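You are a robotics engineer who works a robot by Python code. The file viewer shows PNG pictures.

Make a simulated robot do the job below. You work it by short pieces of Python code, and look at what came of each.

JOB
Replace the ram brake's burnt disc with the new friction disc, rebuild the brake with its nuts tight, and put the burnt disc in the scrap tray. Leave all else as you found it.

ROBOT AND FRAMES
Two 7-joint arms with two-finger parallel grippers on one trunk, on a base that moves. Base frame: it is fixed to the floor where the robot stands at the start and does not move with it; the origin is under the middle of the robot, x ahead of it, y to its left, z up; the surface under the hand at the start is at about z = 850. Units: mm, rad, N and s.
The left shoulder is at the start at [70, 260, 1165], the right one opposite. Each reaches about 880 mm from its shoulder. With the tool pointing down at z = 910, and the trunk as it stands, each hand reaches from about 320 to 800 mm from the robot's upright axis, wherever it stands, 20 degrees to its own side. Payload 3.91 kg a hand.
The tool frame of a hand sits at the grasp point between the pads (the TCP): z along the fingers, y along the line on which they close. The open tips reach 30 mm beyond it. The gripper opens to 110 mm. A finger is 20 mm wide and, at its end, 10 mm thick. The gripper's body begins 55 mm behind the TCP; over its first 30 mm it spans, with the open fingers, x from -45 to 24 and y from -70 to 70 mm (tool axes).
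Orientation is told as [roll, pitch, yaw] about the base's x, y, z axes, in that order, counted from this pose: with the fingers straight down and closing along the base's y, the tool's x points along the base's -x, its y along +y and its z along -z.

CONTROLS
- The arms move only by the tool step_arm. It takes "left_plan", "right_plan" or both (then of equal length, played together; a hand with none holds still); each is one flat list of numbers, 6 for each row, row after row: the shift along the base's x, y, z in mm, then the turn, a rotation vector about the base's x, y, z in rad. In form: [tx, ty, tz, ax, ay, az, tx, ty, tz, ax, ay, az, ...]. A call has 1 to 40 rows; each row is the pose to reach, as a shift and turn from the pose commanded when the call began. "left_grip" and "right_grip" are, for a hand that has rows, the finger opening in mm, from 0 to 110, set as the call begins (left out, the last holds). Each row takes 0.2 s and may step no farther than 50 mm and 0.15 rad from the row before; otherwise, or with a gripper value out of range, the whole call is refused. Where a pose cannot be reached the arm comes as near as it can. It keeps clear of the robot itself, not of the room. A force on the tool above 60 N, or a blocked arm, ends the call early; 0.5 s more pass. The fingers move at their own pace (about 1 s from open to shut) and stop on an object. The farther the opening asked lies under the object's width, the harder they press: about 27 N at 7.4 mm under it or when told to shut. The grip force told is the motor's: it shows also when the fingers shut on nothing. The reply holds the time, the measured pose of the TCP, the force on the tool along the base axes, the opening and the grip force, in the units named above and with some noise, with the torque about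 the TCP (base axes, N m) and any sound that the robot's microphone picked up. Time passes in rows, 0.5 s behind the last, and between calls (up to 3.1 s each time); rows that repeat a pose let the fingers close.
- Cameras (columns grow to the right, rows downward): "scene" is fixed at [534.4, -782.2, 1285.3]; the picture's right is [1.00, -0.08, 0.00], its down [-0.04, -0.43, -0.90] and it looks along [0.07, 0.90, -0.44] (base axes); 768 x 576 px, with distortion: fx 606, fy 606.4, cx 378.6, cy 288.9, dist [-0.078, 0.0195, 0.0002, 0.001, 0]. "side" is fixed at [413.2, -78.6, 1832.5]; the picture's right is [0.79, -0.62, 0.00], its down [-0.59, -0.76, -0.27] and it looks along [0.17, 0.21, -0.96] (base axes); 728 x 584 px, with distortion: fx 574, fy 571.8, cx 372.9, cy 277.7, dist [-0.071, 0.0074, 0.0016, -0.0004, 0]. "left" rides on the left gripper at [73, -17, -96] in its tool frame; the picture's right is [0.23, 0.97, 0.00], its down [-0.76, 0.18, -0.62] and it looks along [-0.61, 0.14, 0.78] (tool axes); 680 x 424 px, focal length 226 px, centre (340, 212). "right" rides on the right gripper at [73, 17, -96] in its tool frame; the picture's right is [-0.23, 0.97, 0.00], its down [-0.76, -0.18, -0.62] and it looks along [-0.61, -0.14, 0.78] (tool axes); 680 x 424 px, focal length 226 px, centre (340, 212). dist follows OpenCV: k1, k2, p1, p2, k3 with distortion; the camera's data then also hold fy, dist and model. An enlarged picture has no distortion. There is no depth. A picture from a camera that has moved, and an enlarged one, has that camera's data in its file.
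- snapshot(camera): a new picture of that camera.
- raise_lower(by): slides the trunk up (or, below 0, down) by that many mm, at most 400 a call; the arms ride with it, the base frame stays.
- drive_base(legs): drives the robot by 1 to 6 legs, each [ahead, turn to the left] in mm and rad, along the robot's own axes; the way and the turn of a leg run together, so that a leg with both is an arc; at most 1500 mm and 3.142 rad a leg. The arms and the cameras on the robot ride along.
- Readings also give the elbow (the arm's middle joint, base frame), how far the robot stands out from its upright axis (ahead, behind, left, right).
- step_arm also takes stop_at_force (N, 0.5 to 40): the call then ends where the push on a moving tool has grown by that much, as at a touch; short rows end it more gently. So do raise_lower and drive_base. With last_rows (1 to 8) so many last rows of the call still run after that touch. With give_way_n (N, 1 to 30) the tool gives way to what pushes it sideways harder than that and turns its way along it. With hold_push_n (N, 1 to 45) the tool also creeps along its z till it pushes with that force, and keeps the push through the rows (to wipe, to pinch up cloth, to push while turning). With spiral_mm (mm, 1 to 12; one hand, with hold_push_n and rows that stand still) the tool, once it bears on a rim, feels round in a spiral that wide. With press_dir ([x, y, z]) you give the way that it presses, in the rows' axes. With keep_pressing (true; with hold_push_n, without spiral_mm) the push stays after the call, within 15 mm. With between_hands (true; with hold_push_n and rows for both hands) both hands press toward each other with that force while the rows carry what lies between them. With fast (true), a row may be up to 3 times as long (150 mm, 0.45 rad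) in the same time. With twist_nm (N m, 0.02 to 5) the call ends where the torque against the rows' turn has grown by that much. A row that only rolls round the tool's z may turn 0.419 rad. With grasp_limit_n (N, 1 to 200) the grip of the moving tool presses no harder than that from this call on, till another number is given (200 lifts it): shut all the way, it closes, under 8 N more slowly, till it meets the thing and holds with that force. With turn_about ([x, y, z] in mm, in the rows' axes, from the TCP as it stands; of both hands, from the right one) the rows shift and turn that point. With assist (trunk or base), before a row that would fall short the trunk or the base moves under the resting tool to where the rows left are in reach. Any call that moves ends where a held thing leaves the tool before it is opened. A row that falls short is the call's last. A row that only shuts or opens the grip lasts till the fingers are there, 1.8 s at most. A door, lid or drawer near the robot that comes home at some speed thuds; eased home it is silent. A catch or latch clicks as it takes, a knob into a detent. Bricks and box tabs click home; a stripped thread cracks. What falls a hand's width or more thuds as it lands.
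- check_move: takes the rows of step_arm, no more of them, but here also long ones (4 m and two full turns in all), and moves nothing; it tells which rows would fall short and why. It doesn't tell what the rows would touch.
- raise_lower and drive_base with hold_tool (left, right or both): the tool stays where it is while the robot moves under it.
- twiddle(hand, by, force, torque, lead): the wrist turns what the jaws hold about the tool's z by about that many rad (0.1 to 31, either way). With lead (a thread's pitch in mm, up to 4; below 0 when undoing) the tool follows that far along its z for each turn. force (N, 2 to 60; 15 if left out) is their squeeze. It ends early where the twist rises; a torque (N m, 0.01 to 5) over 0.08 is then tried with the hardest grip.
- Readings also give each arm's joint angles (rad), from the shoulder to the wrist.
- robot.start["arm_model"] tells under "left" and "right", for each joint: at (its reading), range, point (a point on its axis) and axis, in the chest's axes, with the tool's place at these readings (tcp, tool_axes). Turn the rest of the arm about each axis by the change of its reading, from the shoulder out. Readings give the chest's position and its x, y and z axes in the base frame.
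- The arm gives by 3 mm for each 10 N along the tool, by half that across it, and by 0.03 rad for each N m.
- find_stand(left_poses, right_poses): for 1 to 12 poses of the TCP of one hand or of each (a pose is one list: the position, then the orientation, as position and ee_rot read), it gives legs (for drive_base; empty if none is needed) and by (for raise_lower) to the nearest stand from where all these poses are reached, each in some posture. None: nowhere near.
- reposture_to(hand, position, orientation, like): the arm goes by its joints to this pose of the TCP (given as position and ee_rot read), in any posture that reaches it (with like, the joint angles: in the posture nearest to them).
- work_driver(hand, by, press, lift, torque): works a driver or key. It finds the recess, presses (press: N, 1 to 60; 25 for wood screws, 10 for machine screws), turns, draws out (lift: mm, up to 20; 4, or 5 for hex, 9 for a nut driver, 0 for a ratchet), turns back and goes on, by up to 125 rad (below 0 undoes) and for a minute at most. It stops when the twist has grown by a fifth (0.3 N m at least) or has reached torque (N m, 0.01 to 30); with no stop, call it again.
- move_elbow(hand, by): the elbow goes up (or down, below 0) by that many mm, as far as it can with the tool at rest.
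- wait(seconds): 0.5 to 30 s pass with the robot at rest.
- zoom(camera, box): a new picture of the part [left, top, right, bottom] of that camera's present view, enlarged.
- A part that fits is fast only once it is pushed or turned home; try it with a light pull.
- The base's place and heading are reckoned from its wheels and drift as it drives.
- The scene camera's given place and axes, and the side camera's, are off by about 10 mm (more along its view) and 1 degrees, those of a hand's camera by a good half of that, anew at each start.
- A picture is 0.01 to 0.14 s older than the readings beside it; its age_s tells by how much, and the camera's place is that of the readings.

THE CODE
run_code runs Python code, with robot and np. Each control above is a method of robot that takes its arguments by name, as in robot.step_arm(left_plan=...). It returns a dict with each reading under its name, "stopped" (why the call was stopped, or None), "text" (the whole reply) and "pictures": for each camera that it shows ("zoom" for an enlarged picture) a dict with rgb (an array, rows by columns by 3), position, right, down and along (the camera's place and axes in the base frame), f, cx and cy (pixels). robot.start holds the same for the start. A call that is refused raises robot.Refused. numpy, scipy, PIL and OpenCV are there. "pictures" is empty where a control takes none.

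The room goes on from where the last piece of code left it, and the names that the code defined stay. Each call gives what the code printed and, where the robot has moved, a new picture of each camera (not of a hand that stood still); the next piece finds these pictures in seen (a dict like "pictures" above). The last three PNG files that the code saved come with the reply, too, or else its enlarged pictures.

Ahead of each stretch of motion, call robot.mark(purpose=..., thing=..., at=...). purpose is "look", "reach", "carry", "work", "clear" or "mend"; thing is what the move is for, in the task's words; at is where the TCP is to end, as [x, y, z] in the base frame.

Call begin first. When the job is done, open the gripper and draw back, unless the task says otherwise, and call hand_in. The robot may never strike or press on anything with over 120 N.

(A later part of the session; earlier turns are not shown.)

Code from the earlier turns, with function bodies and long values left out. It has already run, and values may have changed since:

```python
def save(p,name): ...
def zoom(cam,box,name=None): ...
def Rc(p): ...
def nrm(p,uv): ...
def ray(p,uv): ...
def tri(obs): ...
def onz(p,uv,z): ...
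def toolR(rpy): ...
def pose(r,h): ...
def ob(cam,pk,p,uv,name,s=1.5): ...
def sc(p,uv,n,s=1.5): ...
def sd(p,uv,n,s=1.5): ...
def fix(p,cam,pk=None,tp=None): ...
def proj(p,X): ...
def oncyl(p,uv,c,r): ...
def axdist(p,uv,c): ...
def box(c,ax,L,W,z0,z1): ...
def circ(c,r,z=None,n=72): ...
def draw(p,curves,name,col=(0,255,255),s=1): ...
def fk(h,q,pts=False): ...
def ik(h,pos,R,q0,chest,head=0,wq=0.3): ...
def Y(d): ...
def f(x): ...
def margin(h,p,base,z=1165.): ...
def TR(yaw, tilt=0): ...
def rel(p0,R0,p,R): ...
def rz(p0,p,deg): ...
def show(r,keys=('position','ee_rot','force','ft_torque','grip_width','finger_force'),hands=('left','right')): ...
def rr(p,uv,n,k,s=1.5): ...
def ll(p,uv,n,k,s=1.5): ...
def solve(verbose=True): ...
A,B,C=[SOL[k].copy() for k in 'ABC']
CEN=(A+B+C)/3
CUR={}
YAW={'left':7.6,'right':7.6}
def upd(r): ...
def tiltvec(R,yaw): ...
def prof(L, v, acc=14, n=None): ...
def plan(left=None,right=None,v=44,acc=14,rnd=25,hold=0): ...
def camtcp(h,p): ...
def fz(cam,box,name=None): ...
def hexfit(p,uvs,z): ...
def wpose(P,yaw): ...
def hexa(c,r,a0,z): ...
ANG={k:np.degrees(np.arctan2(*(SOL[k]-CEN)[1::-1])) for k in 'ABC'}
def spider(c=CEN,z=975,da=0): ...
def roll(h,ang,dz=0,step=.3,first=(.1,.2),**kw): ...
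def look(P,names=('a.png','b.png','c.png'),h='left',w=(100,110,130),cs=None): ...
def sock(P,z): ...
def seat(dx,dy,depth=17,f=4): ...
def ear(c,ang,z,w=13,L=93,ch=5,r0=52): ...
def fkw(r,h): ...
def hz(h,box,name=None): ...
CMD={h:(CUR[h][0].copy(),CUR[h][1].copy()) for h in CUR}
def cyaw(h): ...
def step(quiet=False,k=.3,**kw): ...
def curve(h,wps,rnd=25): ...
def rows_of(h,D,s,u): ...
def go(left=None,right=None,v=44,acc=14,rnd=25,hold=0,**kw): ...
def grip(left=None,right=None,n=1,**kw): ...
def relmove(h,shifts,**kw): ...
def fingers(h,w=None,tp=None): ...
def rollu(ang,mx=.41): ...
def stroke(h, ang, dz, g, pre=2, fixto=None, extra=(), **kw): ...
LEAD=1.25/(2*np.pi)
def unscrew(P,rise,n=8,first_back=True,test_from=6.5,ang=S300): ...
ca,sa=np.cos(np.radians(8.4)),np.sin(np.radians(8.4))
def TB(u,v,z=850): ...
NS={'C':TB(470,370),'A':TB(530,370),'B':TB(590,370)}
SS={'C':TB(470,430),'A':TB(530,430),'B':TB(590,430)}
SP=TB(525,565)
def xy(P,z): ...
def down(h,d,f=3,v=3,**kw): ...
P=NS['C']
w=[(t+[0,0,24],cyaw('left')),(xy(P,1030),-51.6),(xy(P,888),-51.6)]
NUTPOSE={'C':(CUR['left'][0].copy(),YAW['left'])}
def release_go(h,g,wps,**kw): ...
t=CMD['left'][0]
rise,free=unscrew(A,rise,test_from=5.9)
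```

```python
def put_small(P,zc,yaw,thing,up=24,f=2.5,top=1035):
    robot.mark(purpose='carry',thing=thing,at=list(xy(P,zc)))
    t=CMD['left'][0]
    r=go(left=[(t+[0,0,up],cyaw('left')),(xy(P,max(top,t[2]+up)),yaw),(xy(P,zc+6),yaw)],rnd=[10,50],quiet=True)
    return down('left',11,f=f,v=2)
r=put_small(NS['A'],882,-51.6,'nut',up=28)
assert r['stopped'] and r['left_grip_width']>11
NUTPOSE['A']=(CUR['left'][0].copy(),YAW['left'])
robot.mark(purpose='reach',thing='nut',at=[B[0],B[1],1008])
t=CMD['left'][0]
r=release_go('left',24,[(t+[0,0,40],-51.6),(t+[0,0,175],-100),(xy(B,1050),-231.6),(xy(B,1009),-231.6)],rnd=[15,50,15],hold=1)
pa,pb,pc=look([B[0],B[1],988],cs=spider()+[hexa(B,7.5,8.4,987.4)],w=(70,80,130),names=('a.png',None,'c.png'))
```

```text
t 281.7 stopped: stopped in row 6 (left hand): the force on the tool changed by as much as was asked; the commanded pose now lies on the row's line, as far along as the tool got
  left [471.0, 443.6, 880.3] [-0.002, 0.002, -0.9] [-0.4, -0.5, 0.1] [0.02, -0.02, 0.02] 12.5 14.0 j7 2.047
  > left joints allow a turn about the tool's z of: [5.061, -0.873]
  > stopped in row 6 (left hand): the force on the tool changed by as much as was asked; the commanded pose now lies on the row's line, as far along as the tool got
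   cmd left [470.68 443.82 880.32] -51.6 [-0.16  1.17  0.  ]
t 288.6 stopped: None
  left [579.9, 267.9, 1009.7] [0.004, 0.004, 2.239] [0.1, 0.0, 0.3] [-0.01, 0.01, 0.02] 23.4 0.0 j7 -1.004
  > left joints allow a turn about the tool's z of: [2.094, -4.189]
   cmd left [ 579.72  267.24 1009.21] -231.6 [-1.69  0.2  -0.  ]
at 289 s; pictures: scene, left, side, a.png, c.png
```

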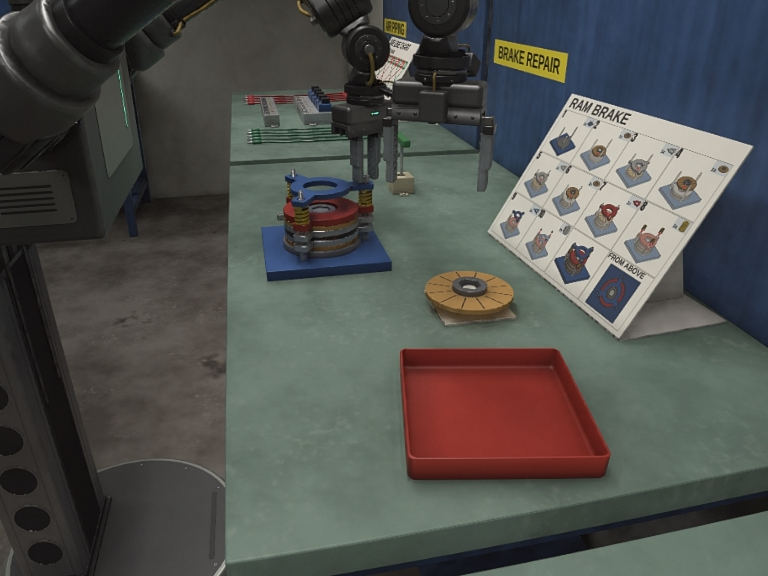

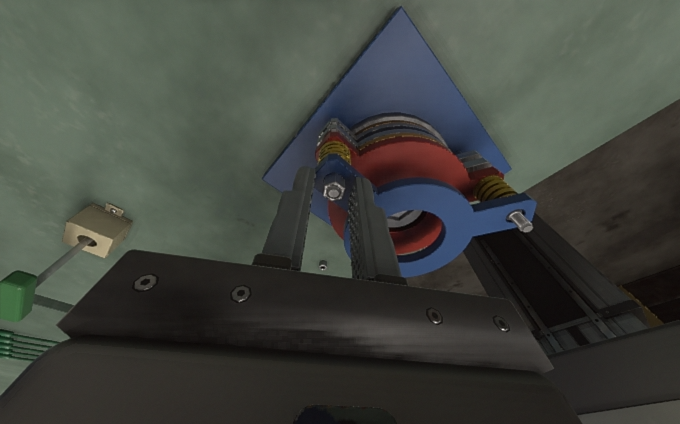

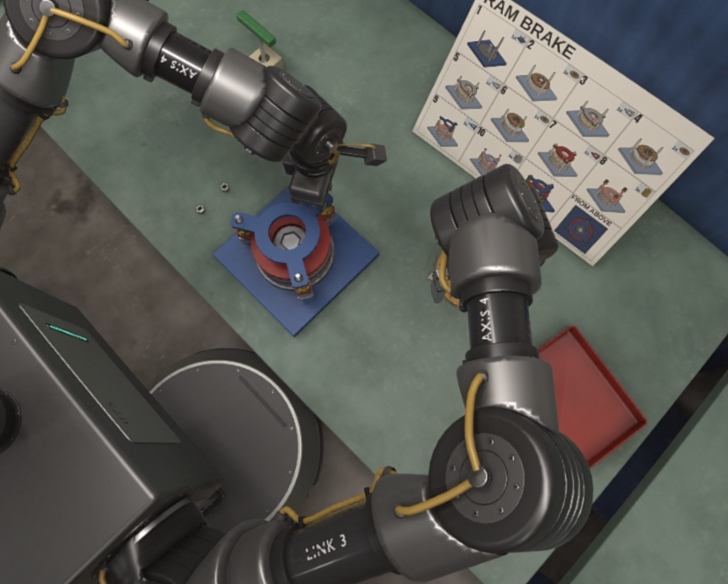

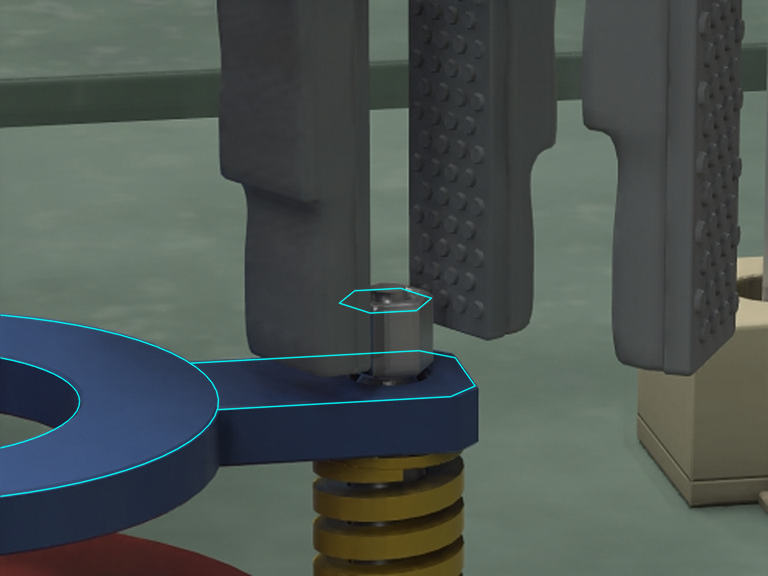

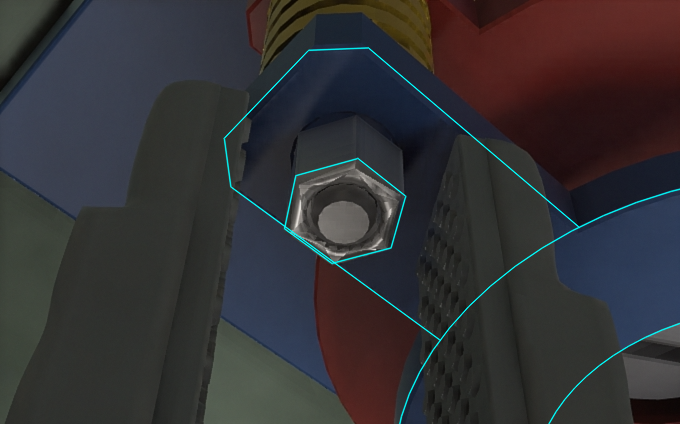

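```python
robot.mark(purpose='work',thing='nut',at=[B[0],B[1],1017])
rise=.4;a=np.radians(210)
r=stroke('left',a,a*LEAD,8.5,twist_nm=.4,fixto=xy(B,1008.3));rise+=a*LEAD
assert not r['stopped']
rise,free=unscrew(B,rise,test_from=5.9);print(rise,free)
pa,pb,pc=look([B[0],B[1],990],cs=spider()+[hexa(B,7.5,8.4,987+rise)],w=(70,80,130),names=('a.png',None,'c.png'))
```

```text
turn t=292 [579.6, 266.9, 1011.0] -21.5 F [0.4, 1.8, 3.5] T [0.13, -0.01, -0.01] w 12.8 13.5 
back t=296 [579.4, 265.3, 1007.9] -321.9 F [-0.6, -0.2, 0.0] T [0.0, -0.02, -0.01] w 21.5 0.1 
turn t=300 [577.0, 267.5, 1010.4] -21.5 F [-4.1, 3.5, 0.2] T [0.05, 0.06, -0.02] w 12.6 14.4 
back t=305 [579.0, 265.9, 1011.5] -322.0 F [0.1, 0.3, 1.1] T [0.03, -0.02, 0.02] w 21.3 0.1 
turn t=309 [578.7, 268.0, 1010.6] -21.4 F [-3.0, 1.9, 2.7] T [0.09, 0.01, -0.01] w 12.6 14.0 
back t=314 [579.9, 267.4, 1012.4] -321.9 F [-0.2, -0.2, -0.4] T [0.02, 0.04, -0.02] w 21.4 0.1 
turn t=318 [577.6, 266.1, 1012.9] -21.7 F [-1.6, 0.3, -0.1] T [-0.01, -0.03, -0.03] w 12.5 14.1 
back t=322 [578.9, 265.7, 1012.2] -321.8 F [-0.6, 0.0, -0.2] T [-0.02, -0.03, -0.02] w 21.8 0.0 
turn t=326 [578.9, 267.2, 1012.5] -21.7 F [0.5, 2.7, 2.1] T [0.1, -0.02, 0.02] w 12.4 14.2 
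back t=330 [581.2, 265.9, 1012.4] -321.8 F [-0.3, 0.2, 0.2] T [-0.03, -0.02, 0.0] w 21.7 0.2 
turn t=334 [579.1, 267.7, 1015.9] -21.8 F [-0.7, 0.3, 0.1] T [0.0, 0.01, 0.03] w 12.6 14.1 
6.337500000000001 True
at 334 s; pictures: scene, left, side, a.png, c.png
```

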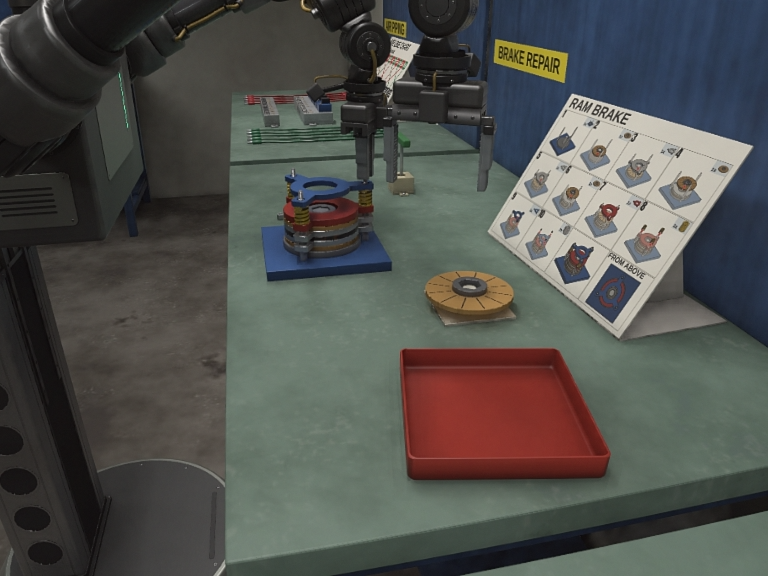

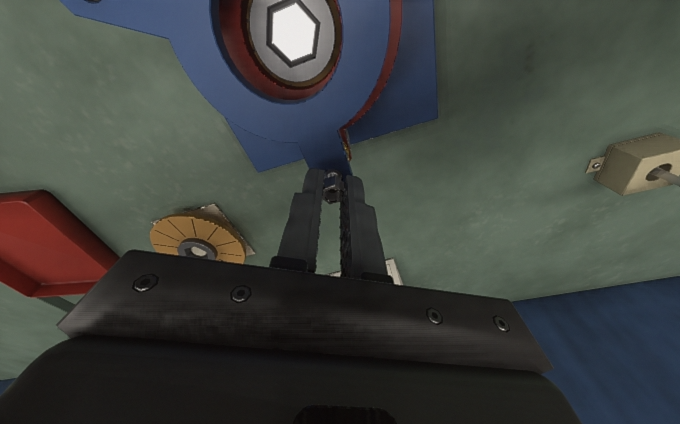

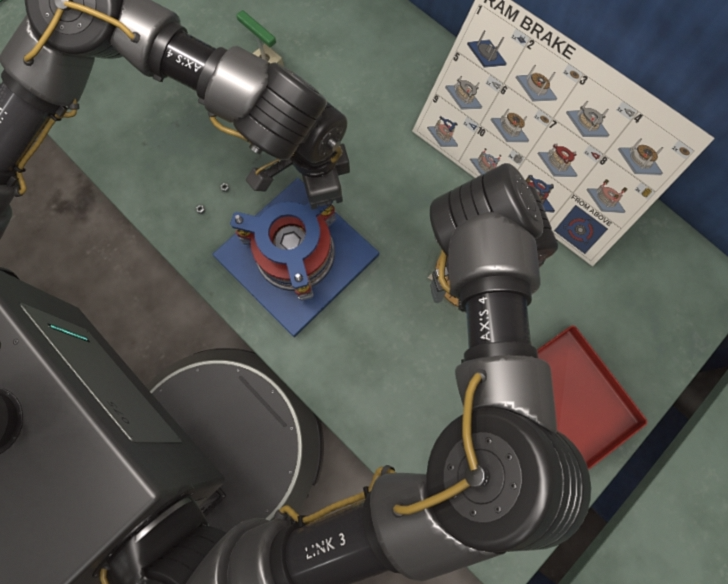

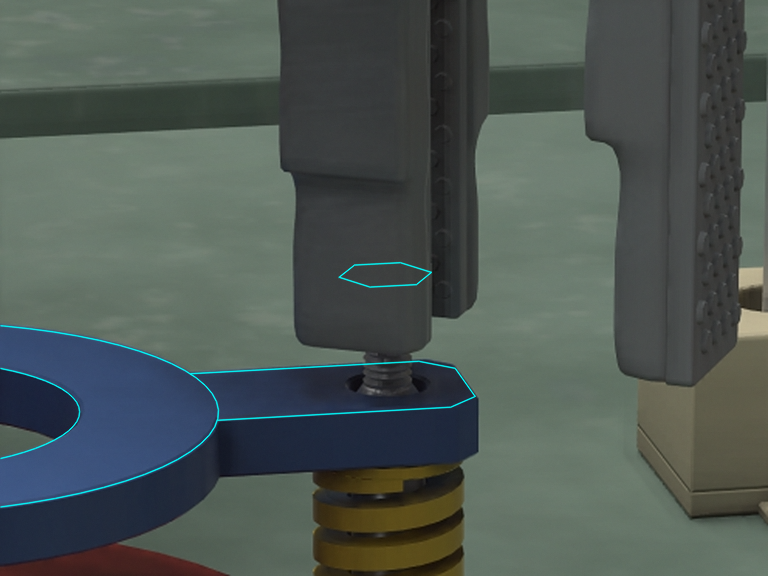

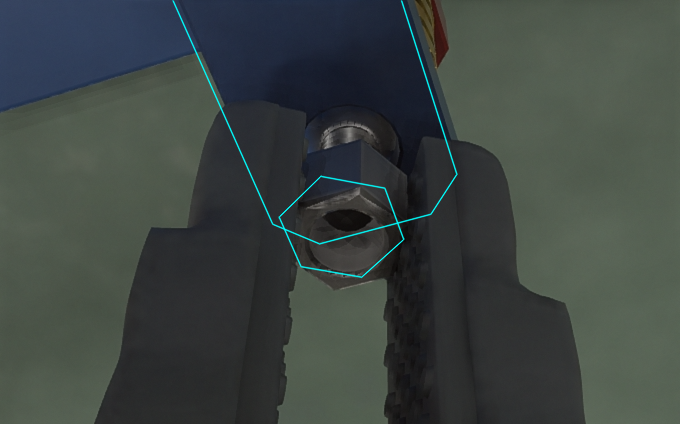

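```python
r=put_small(NS['B'],882,-51.6,'nut',up=28)
assert r['stopped'] and r['left_grip_width']>11
NUTPOSE['B']=(CUR['left'][0].copy(),YAW['left'])
robot.mark(purpose='clear',thing='nut',at=list(xy(NS['B'],930)))
t=CMD['left'][0]
r=release_go('left',26,[(t+[0,0,50],-51.6)],quiet=True)
robot.mark(purpose='reach',thing='spider (blue top plate)',at=list(xy(CEN,995.5)))
r=go(left=[(t+[0,0,170],-51.6),(xy(CEN,1052),-51.6),(xy(CEN,1009),-51.6)],left_grip=110,rnd=[45,20],hold=1)
pa,pb,pc=look(xy(CEN,975),cs=spider()+fingers('left'),w=(130,130,330))
```

```text
t 338.8 stopped: stopped in row 6 (left hand): the force on the tool changed by as much as was asked; the commanded pose now lies on the row's line, as far along as the tool got
  left [530.1, 452.3, 881.0] [-0.001, 0.0, -0.895] [0.6, 0.0, 0.2] [-0.04, -0.03, -0.03] 12.6 14.1 j7 1.894
  > left joints allow a turn about the tool's z of: [4.887, -1.047]
  > stopped in row 6 (left hand): the force on the tool changed by as much as was asked; the commanded pose now lies on the row's line, as far along as the tool got
   cmd left [530.07 452.3  881.02] -51.4 [-0.32  0.4  -0.  ]
t 343.8 stopped: None
  left [500.1, 254.7, 1010.7] [0.001, 0.003, -0.902] [0.0, -0.4, 0.3] [0.02, 0.0, 0.01] 109.9 0.0 j7 2.36
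  > left joints allow a turn about the tool's z of: [5.585, -0.698]
   cmd left [ 500.38  255.19 1009.51] -51.6 [ 0.89  0.32 -0.  ]
at 344 s; pictures: scene, left, side, a.png, b.png, c.png
```

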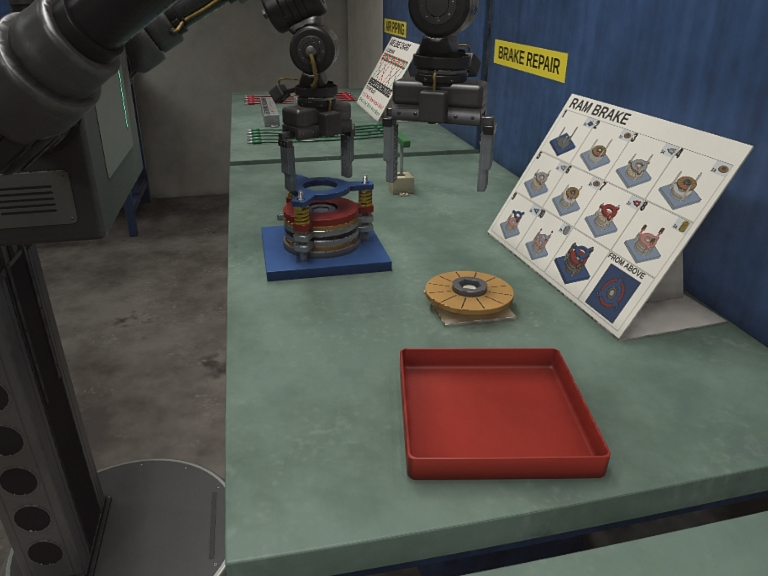

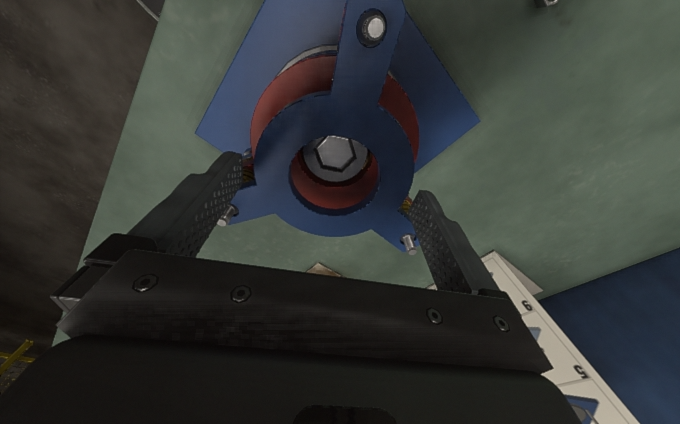

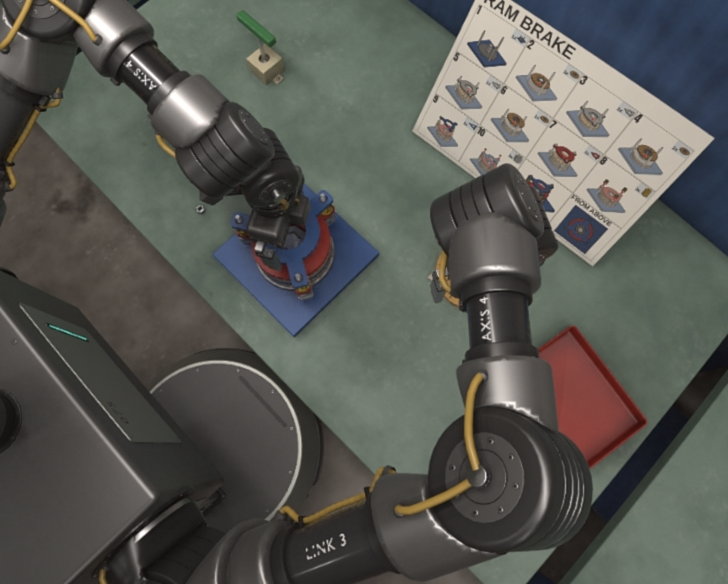

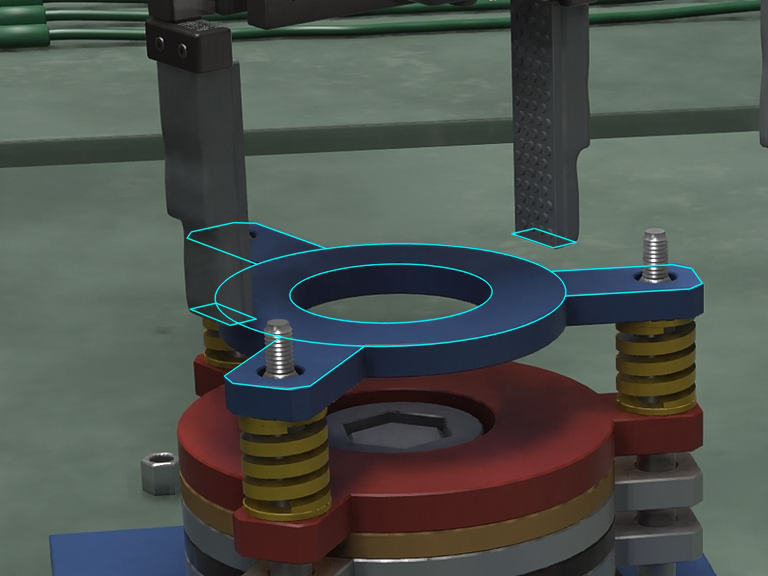

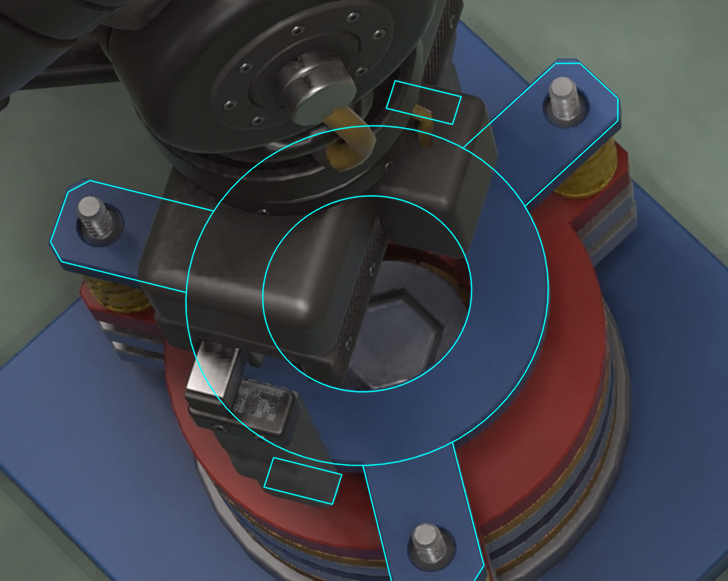

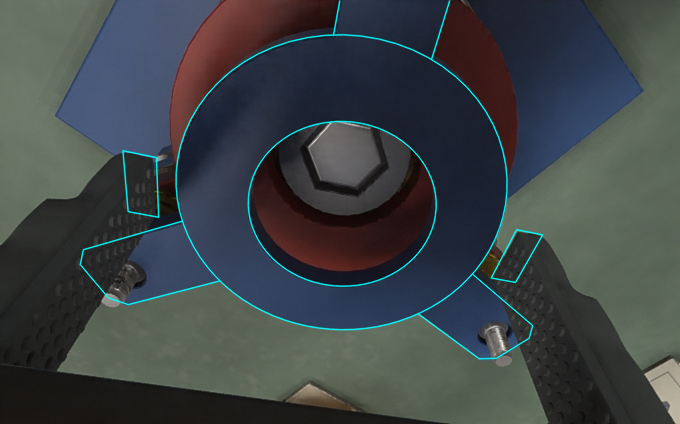

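```python
r=go(left=[(xy(CEN,995.6),-51.6)],v=5,acc=3,stop_at_force=4)
assert not r['stopped']
r=grip(left=0)
SPICK=(CUR['left'][0].copy(),YAW['left'])
robot.mark(purpose='carry',thing='spider (blue top plate)',at=list(xy(SP,881)))
r=go(left=[(xy(CEN,1032),-51.6)],v=8,acc=3,hold=1)
dz=CUR['left'][0][2]-SPICK[0][2]
pa,pb,pc=look(xy(CEN,1000),cs=spider(z=975+dz),w=(130,130,330),names=('a.png',None,'c.png'))
```

```text
t 345.0 stopped: None
  left [500.0, 255.1, 995.2] [0.001, 0.003, -0.902] [0.8, -0.1, 0.0] [0.01, -0.04, -0.01] 109.9 0.1 j7 2.363
  > left joints allow a turn about the tool's z of: [5.585, -0.698]
   cmd left [500.35 255.31 995.48] -51.6 [ 0.89  0.32 -0.  ]
t 346.3 stopped: None
  left [500.2, 255.3, 995.2] [0.001, 0.003, -0.902] [0.0, 0.9, 0.2] [-0.04, -0.06, -0.01] 103.7 27.1 j7 2.361
  > left joints allow a turn about the tool's z of: [5.585, -0.698]
   cmd left [500.31 255.31 995.4 ] -51.6 [ 1.52  0.55 -0.  ]
t 348.0 stopped: None
  left [499.7, 256.0, 1030.8] [0.001, 0.003, -0.902] [-0.2, -0.5, -5.7] [-0.01, 0.0, 0.03] 103.7 26.8 j7 2.347
  > left joints allow a turn about the tool's z of: [5.585, -0.698]
   cmd left [ 500.26  255.58 1032.  ] -51.6 [ 0.89  0.32 -0.  ]
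at 348 s; pictures: scene, left, side, a.png, c.png
```

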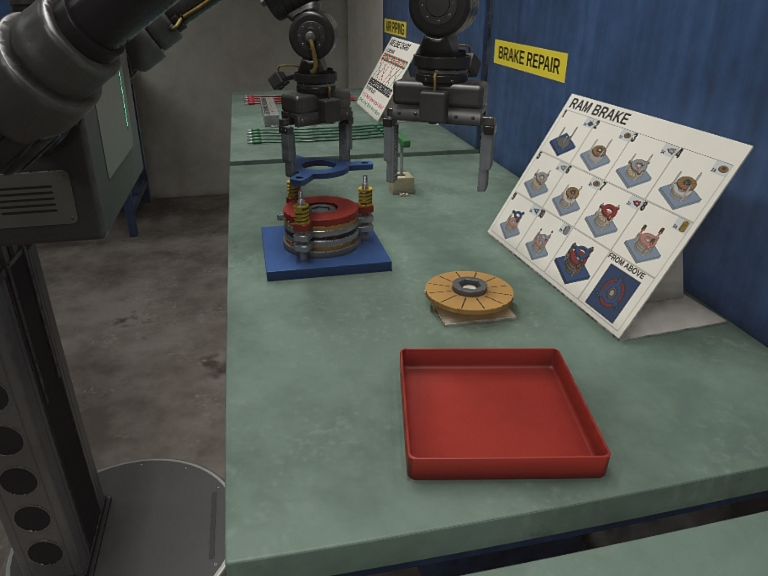

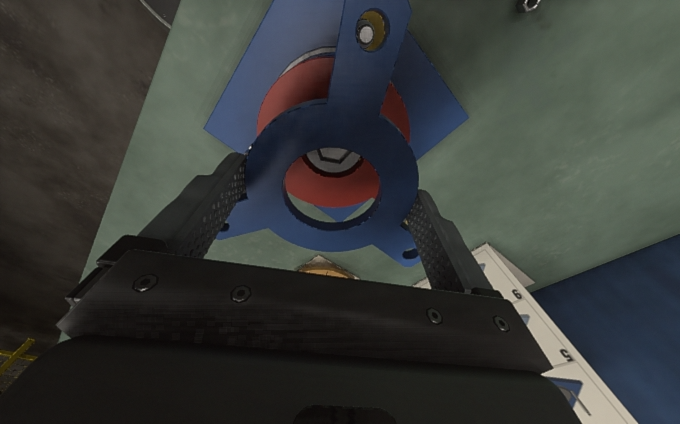

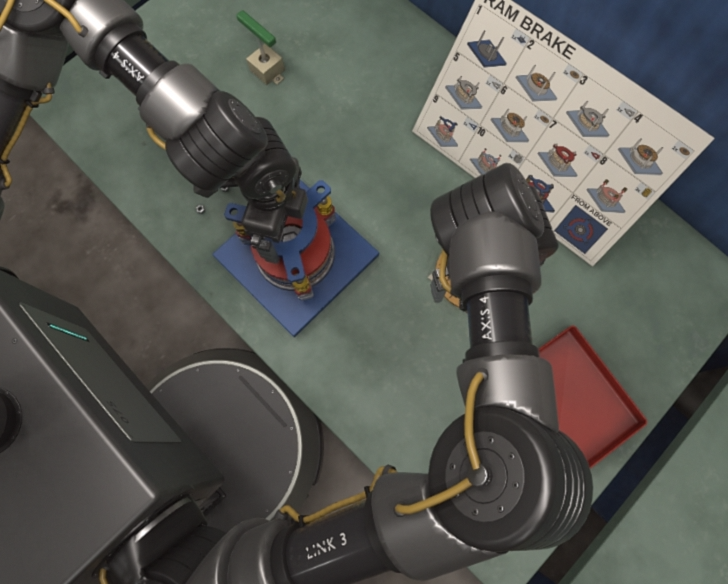

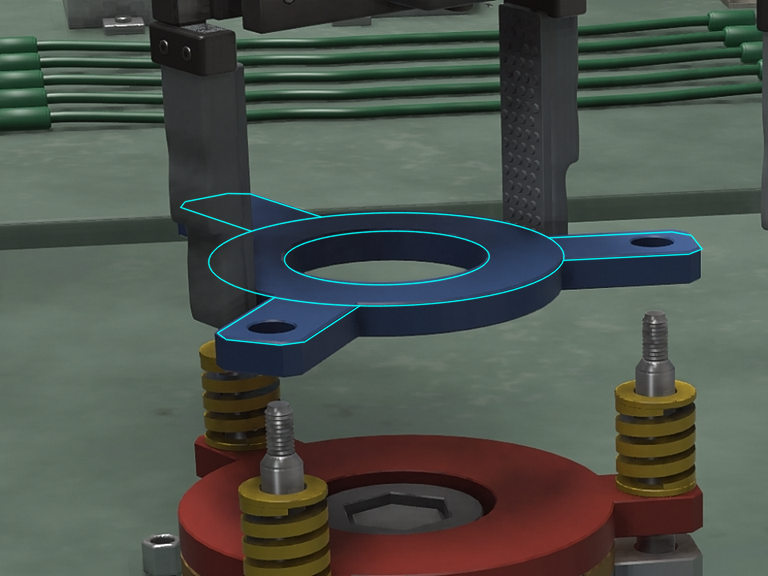

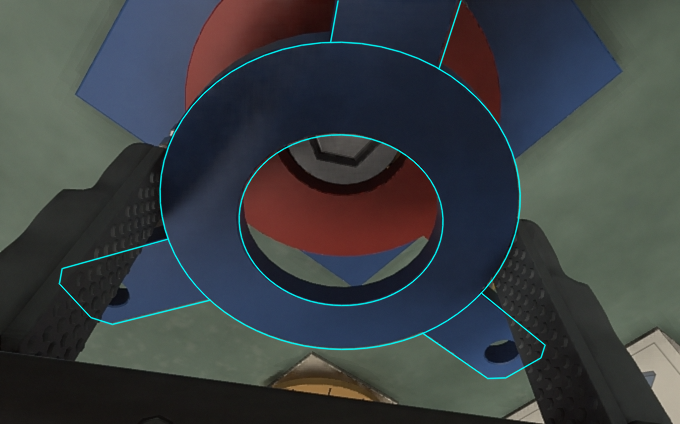

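```python
w=[(xy(CEN,1045),-51.6),(xy(SP,1030),-51.6),(xy(SP,888),-51.6)]
r=go(left=w,rnd=[8,60],v=36,acc=10)
r=down('left',13,f=5,v=2.2)
pa,pb,pc=look(xy(SP,860),cs=spider(SP,860),w=(130,130,400),names=(None,'b.png','c.png'))
```

```text
t 352.6 stopped: None
  left [435.7, 634.8, 886.8] [-0.003, 0.0, -0.896] [-0.2, 0.3, -7.1] [-0.03, 0.02, -0.01] 103.7 26.9 j7 1.47
  > left joints allow a turn about the tool's z of: [4.363, -1.571]
   cmd left [436.49 635.38 888.  ] -51.5 [-0.56  0.7  -0.  ]
t 354.4 stopped: stopped in row 6 (left hand): the force on the tool changed by as much as was asked; the commanded pose now lies on the row's line, as far along as the tool got
  left [435.0, 635.0, 880.3] [-0.001, 0.0, -0.896] [-1.2, -1.4, -4.6] [0.07, -0.05, -0.02] 103.7 27.1 j7 1.463
  > left joints allow a turn about the tool's z of: [4.363, -1.571]
  > stopped in row 6 (left hand): the force on the tool changed by as much as was asked; the commanded pose now lies on the row's line, as far along as the tool got
   cmd left [436.49 635.38 880.25] -51.5 [-0.56  0.7  -0.  ]
at 354 s; pictures: scene, left, side, b.png, c.png
```

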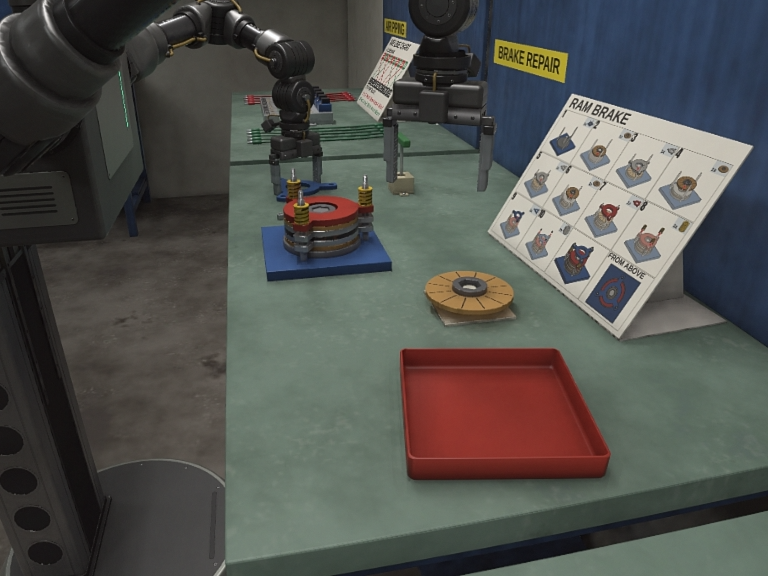

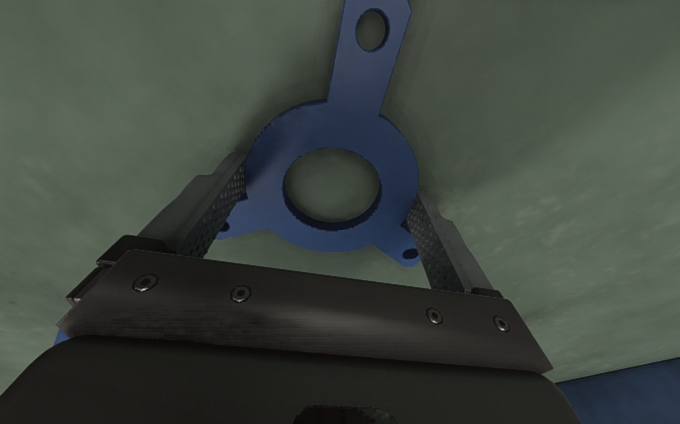

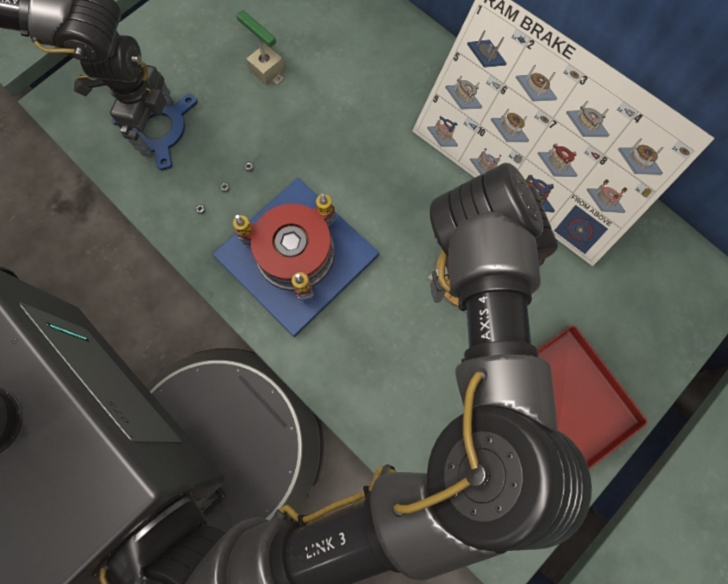

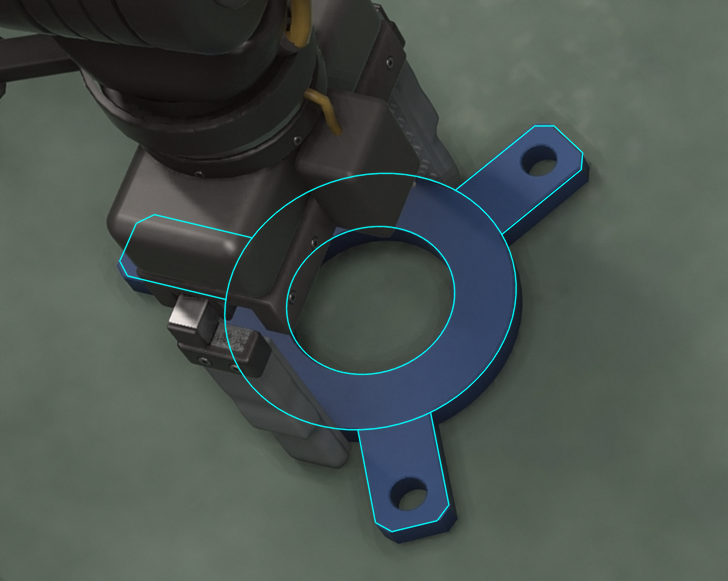

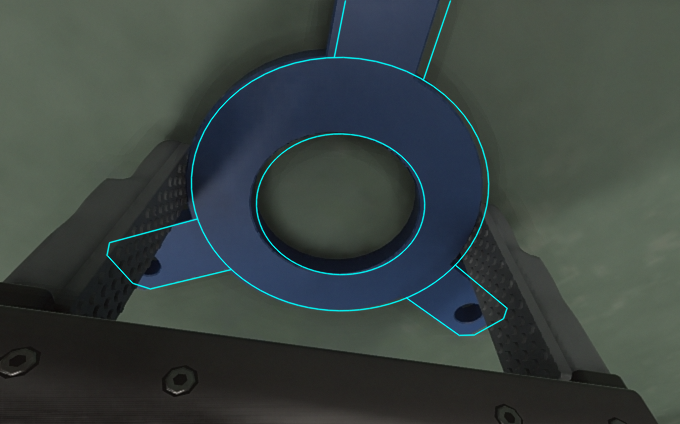

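```python
SPUT=(CUR['left'][0].copy(),YAW['left'])
robot.mark(purpose='clear',thing='spider (blue top plate)',at=list(xy(SP,915)))
t=CMD['left'][0]
r=release_go('left',110,[(t+[0,0,35],-51.6)],quiet=True)
robot.mark(purpose='reach',thing='spring',at=list(xy(C,974)))
r=go(left=[(t+[0,-30,160],-51.6),(xy(C,1050),-51.6),(xy(C,974),-51.6)],left_grip=38,rnd=[60,20])
r=grip(left=20)
SPRP={}
robot.mark(purpose='carry',thing='spring',at=list(xy(SS['C'],889)))
r=go(left=[(xy(C,1040),-51.6)],v=20,acc=6)
pa,pb,pc=look(xy(C,1005),w=(100,100,200),names=('a.png',None,'c.png'))
```

```text
t 359.4 stopped: None
  left [449.8, 320.3, 973.5] [-0.002, -0.002, -0.905] [-0.5, -0.2, -0.6] [-0.02, 0.0, -0.01] 38.1 0.1 j7 2.445
  > left joints allow a turn about the tool's z of: [5.411, -0.524]
   cmd left [450.62 318.82 973.85] -51.7 [-0.84  0.1  -0.  ]
t 360.1 stopped: None
  left [449.8, 320.4, 973.5] [-0.007, -0.003, -0.905] [-0.9, -2.3, 0.2] [-0.01, 0.02, -0.01] 24.2 13.7 j7 2.445
  > left joints allow a turn about the tool's z of: [5.411, -0.524]
   cmd left [450.62 318.82 973.85] -51.7 [-0.84  0.1  -0.  ]
t 362.0 stopped: None
  left [450.7, 317.2, 1039.9] [-0.005, -0.003, -0.905] [0.4, 0.4, -0.8] [-0.02, 0.0, -0.01] 24.2 13.3 j7 2.433
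  > left joints allow a turn about the tool's z of: [5.411, -0.524]
   cmd left [ 450.89  317.89 1039.97] -51.7 [-1.64  0.62 -0.  ]
at 362 s; pictures: scene, left, side, a.png, c.png
```

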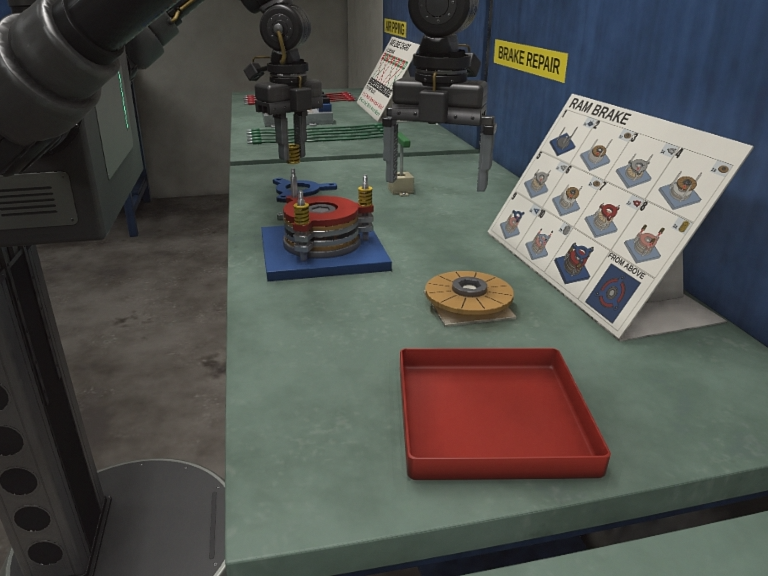

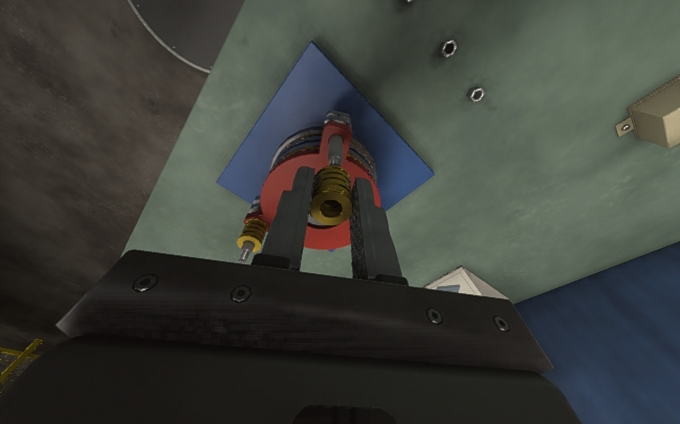

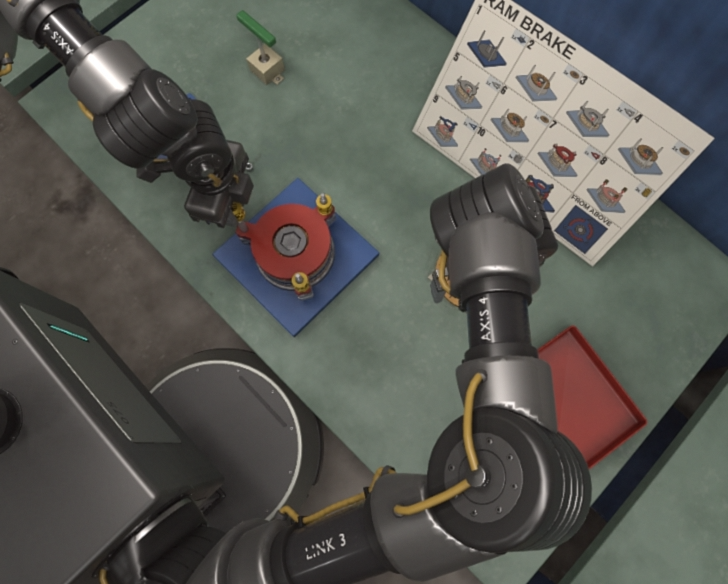

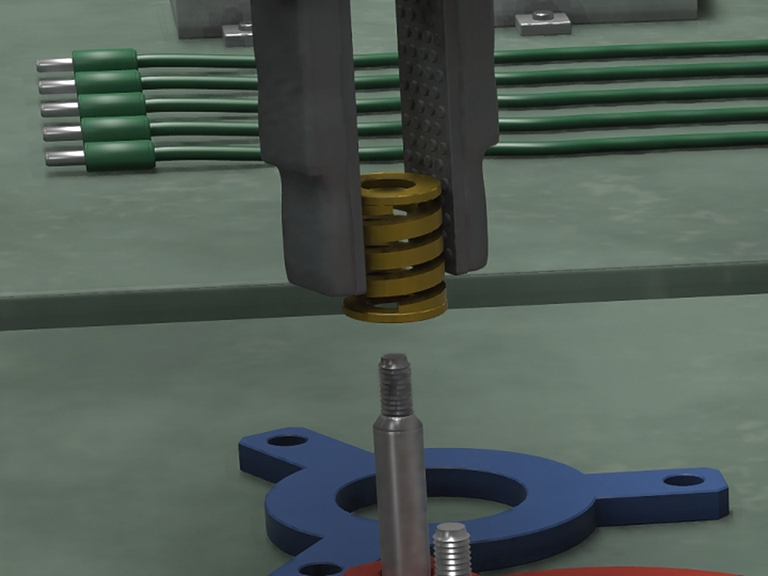

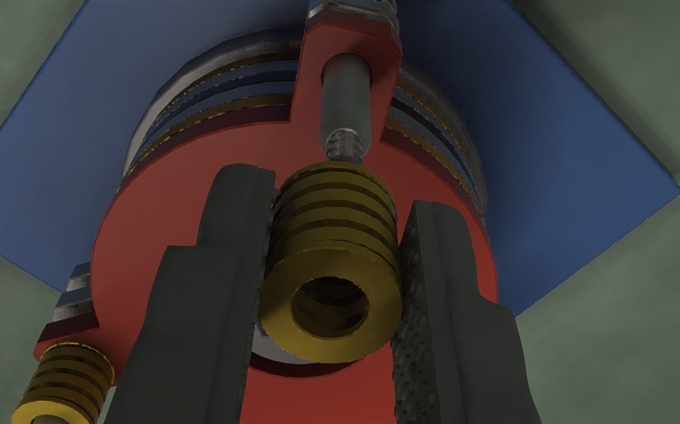

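```python
def set_down(P,zc,yaw,via,f=2.5):
    r=go(left=via+[(xy(P,zc+6),yaw)],rnd=[10,50] if len(via)>1 else 50,quiet=True)
    return down('left',11,f=f,v=2,quiet=True)
r=set_down(SS['C'],888.5,-51.6,[(xy(SS['C'],1040),-51.6)]);print(r['left_position'],r['stopped'],r['left_grip_width'])
SPRP['C']=(CUR['left'][0].copy(),YAW['left'])
for k,P in (('A',A),('B',B)):
    robot.mark(purpose='reach',thing='spring',at=list(xy(P,974)))
    t=CMD['left'][0]
    r=release_go('left',38,[(t+[0,0,165],-51.6),(xy(P,1050),-51.6),(xy(P,974),-51.6)],rnd=[60,20],quiet=True);print(r['left_position'],r['left_force'],r['stopped'])
    r=grip(left=20,quiet=True);z0=r['left_position'][2];print(r['left_grip_width'],r['left_force'])
    assert 23<r['left_grip_width']<26
    robot.mark(purpose='carry',thing='spring',at=list(xy(SS[k],889)))
    r=go(left=[(xy(P,1050),-51.6),(xy(SS[k],1045),-51.6),(xy(SS[k],z0-85+6),-51.6)],rnd=[14,50],v=36,acc=8,quiet=True);print(r['left_position'],r['left_force'],r['stopped'])
    assert not r['stopped']
    r=down('left',11,f=2.5,v=2,quiet=True);print(r['left_position'],r['stopped'],r['left_grip_width'])
    SPRP[k]=(CUR['left'][0].copy(),YAW['left'])
pb=fz('side',[140,80,360,256],'b.png')
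```

```text
[403.4, 493.0, 886.6] stopped in row 6 (left hand): the force on the tool changed by as much as was asked; the commanded pose now lies on the row's line, as far along as the tool got 24.2
[472.7, 180.5, 974.4] [-0.1, -0.6, -0.2] None
24.1 [-1.3, -2.8, 0.1]
[461.8, 502.1, 894.9] [-0.4, -0.3, -0.4] None
[462.7, 503.8, 888.0] stopped in row 6 (left hand): the force on the tool changed by as much as was asked; the commanded pose now lies on the row's line, as far along as the tool got 24.1
[577.6, 267.6, 975.7] [-0.8, 0.0, -0.1] None
24.2 [0.8, -0.2, 0.4]
[521.1, 511.7, 897.1] [-0.5, -0.9, 0.2] None
[520.9, 510.9, 891.6] stopped in row 6 (left hand): the force on the tool changed by as much as was asked; the commanded pose now lies on the row's line, as far along as the tool got 24.2
at 387 s; pictures: scene, left, side, b.png
```

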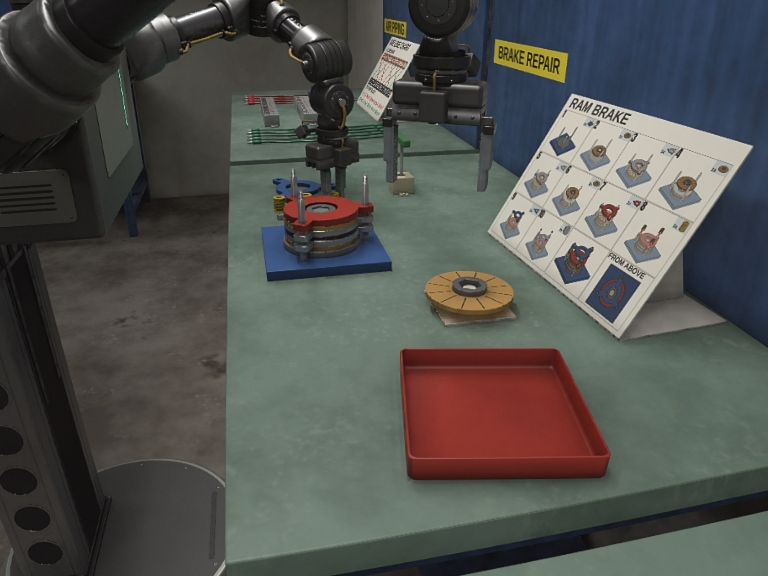

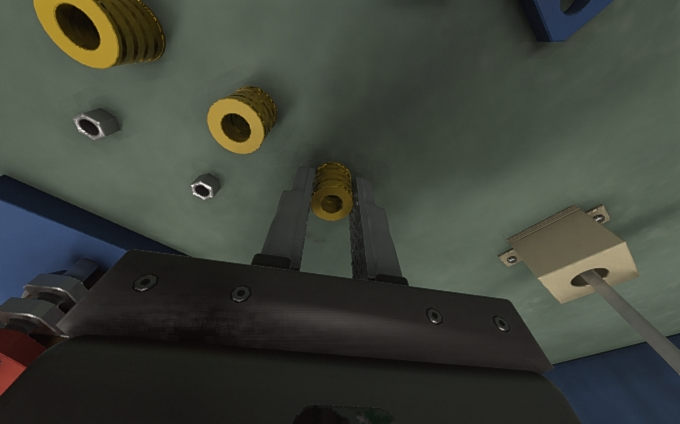

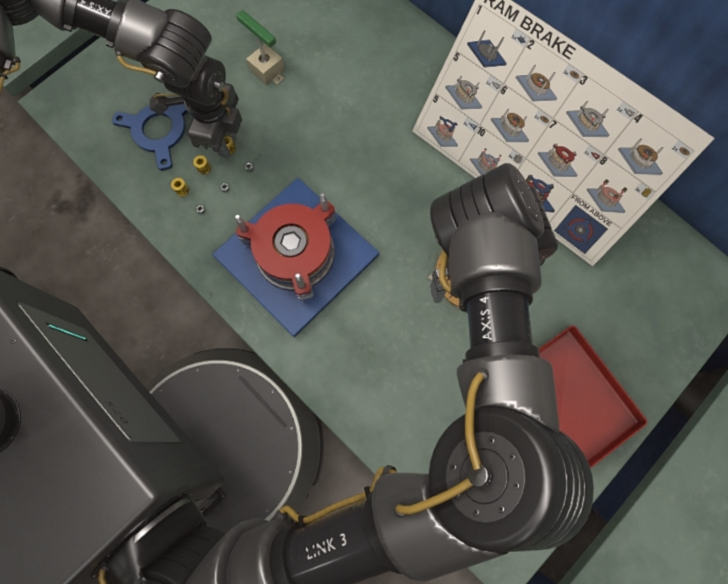

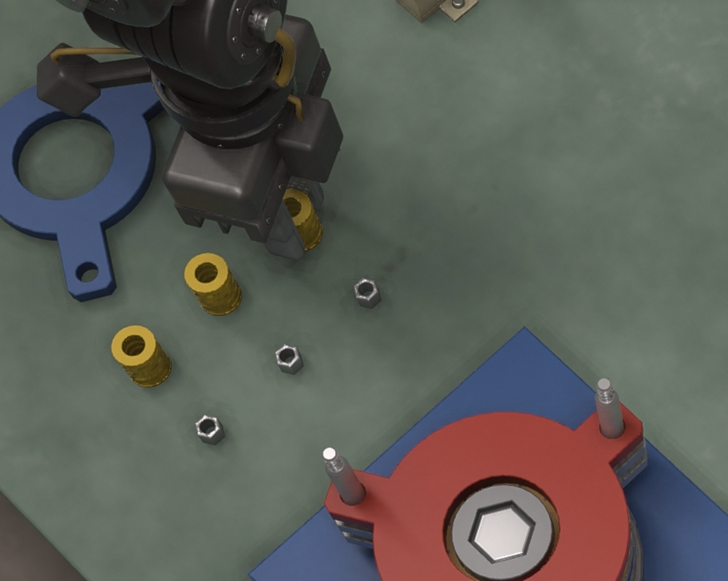

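```python
def dirv(a): return np.array([np.cos(np.radians(a)),np.sin(np.radians(a)),0])
EA={'left':128.3,'right':248.3};EY={'left':-51.7,'right':-111.7}
def earp(h,c,z,r=79): return xy(c,z)+r*dirv(EA[h])
def plate(c,z,da=0): return [ear(c,ANG[k]+da,z,r0=65.7) for k in 'ABC']+[circ(c,65.7,z),circ(c,30,z)]+[circ(xy(c,z)+80*dirv(ANG[k]+da),7) for k in 'ABC']
draw(pb,plate(CEN,935),'a.png')
robot.mark(purpose='clear',thing='spring',at=list(CMD['left'][0]+[0,0,50]))
t=CMD['left'][0]
r=release_go('left',42,[(t+[0,0,55],-51.6)],quiet=True)
robot.mark(purpose='reach',thing='red pressure plate',at=list(earp('left',CEN,954)))
pl=plan(left=[(t+[0,0,160],-51.7),(earp('left',CEN,1045),-51.7),(earp('left',CEN,969),-51.7)],right=[(earp('right',CEN,1055),-111.7),(earp('right',CEN,969),-111.7)],rnd=22,hold=1)
print(robot.check_move(**pl)['text'])
r=step(**pl,right_grip=42)
pl_=hz('left',[220,90,450,233]);pr_=hz('right',[230,90,460,233])
draw(pl_,plate(CEN,935)+fingers('left'),'b.png');draw(pr_,plate(CEN,935)+fingers('right'),'c.png')
```

```text
every row is in reach
t 392.6 stopped: None
  left [452.6, 316.9, 966.4] [0.0, -0.002, -0.903] [0.1, 0.4, -1.0] [0.0, 0.0, 0.01] 42.3 0.1 j7 2.445
  right [472.3, 179.3, 969.6] [-0.002, 0.002, -1.947] [0.3, 0.4, 0.7] [0.01, -0.01, 0.0] 42.0 0.0 j7 -0.658
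  > left joints allow a turn about the tool's z of: [5.411, -0.524]
  > right joints allow a turn about the tool's z of: [3.665, -2.443]
   cmd left [451.86 317.25 968.22] -51.7 [-0.47 -0.37 -0.  ]
   cmd right [471.6  181.19 969.18] -111.7 [0.78 0.34 0.  ]
at 393 s; pictures: scene, right, left, side, a.png, b.png, c.png
```

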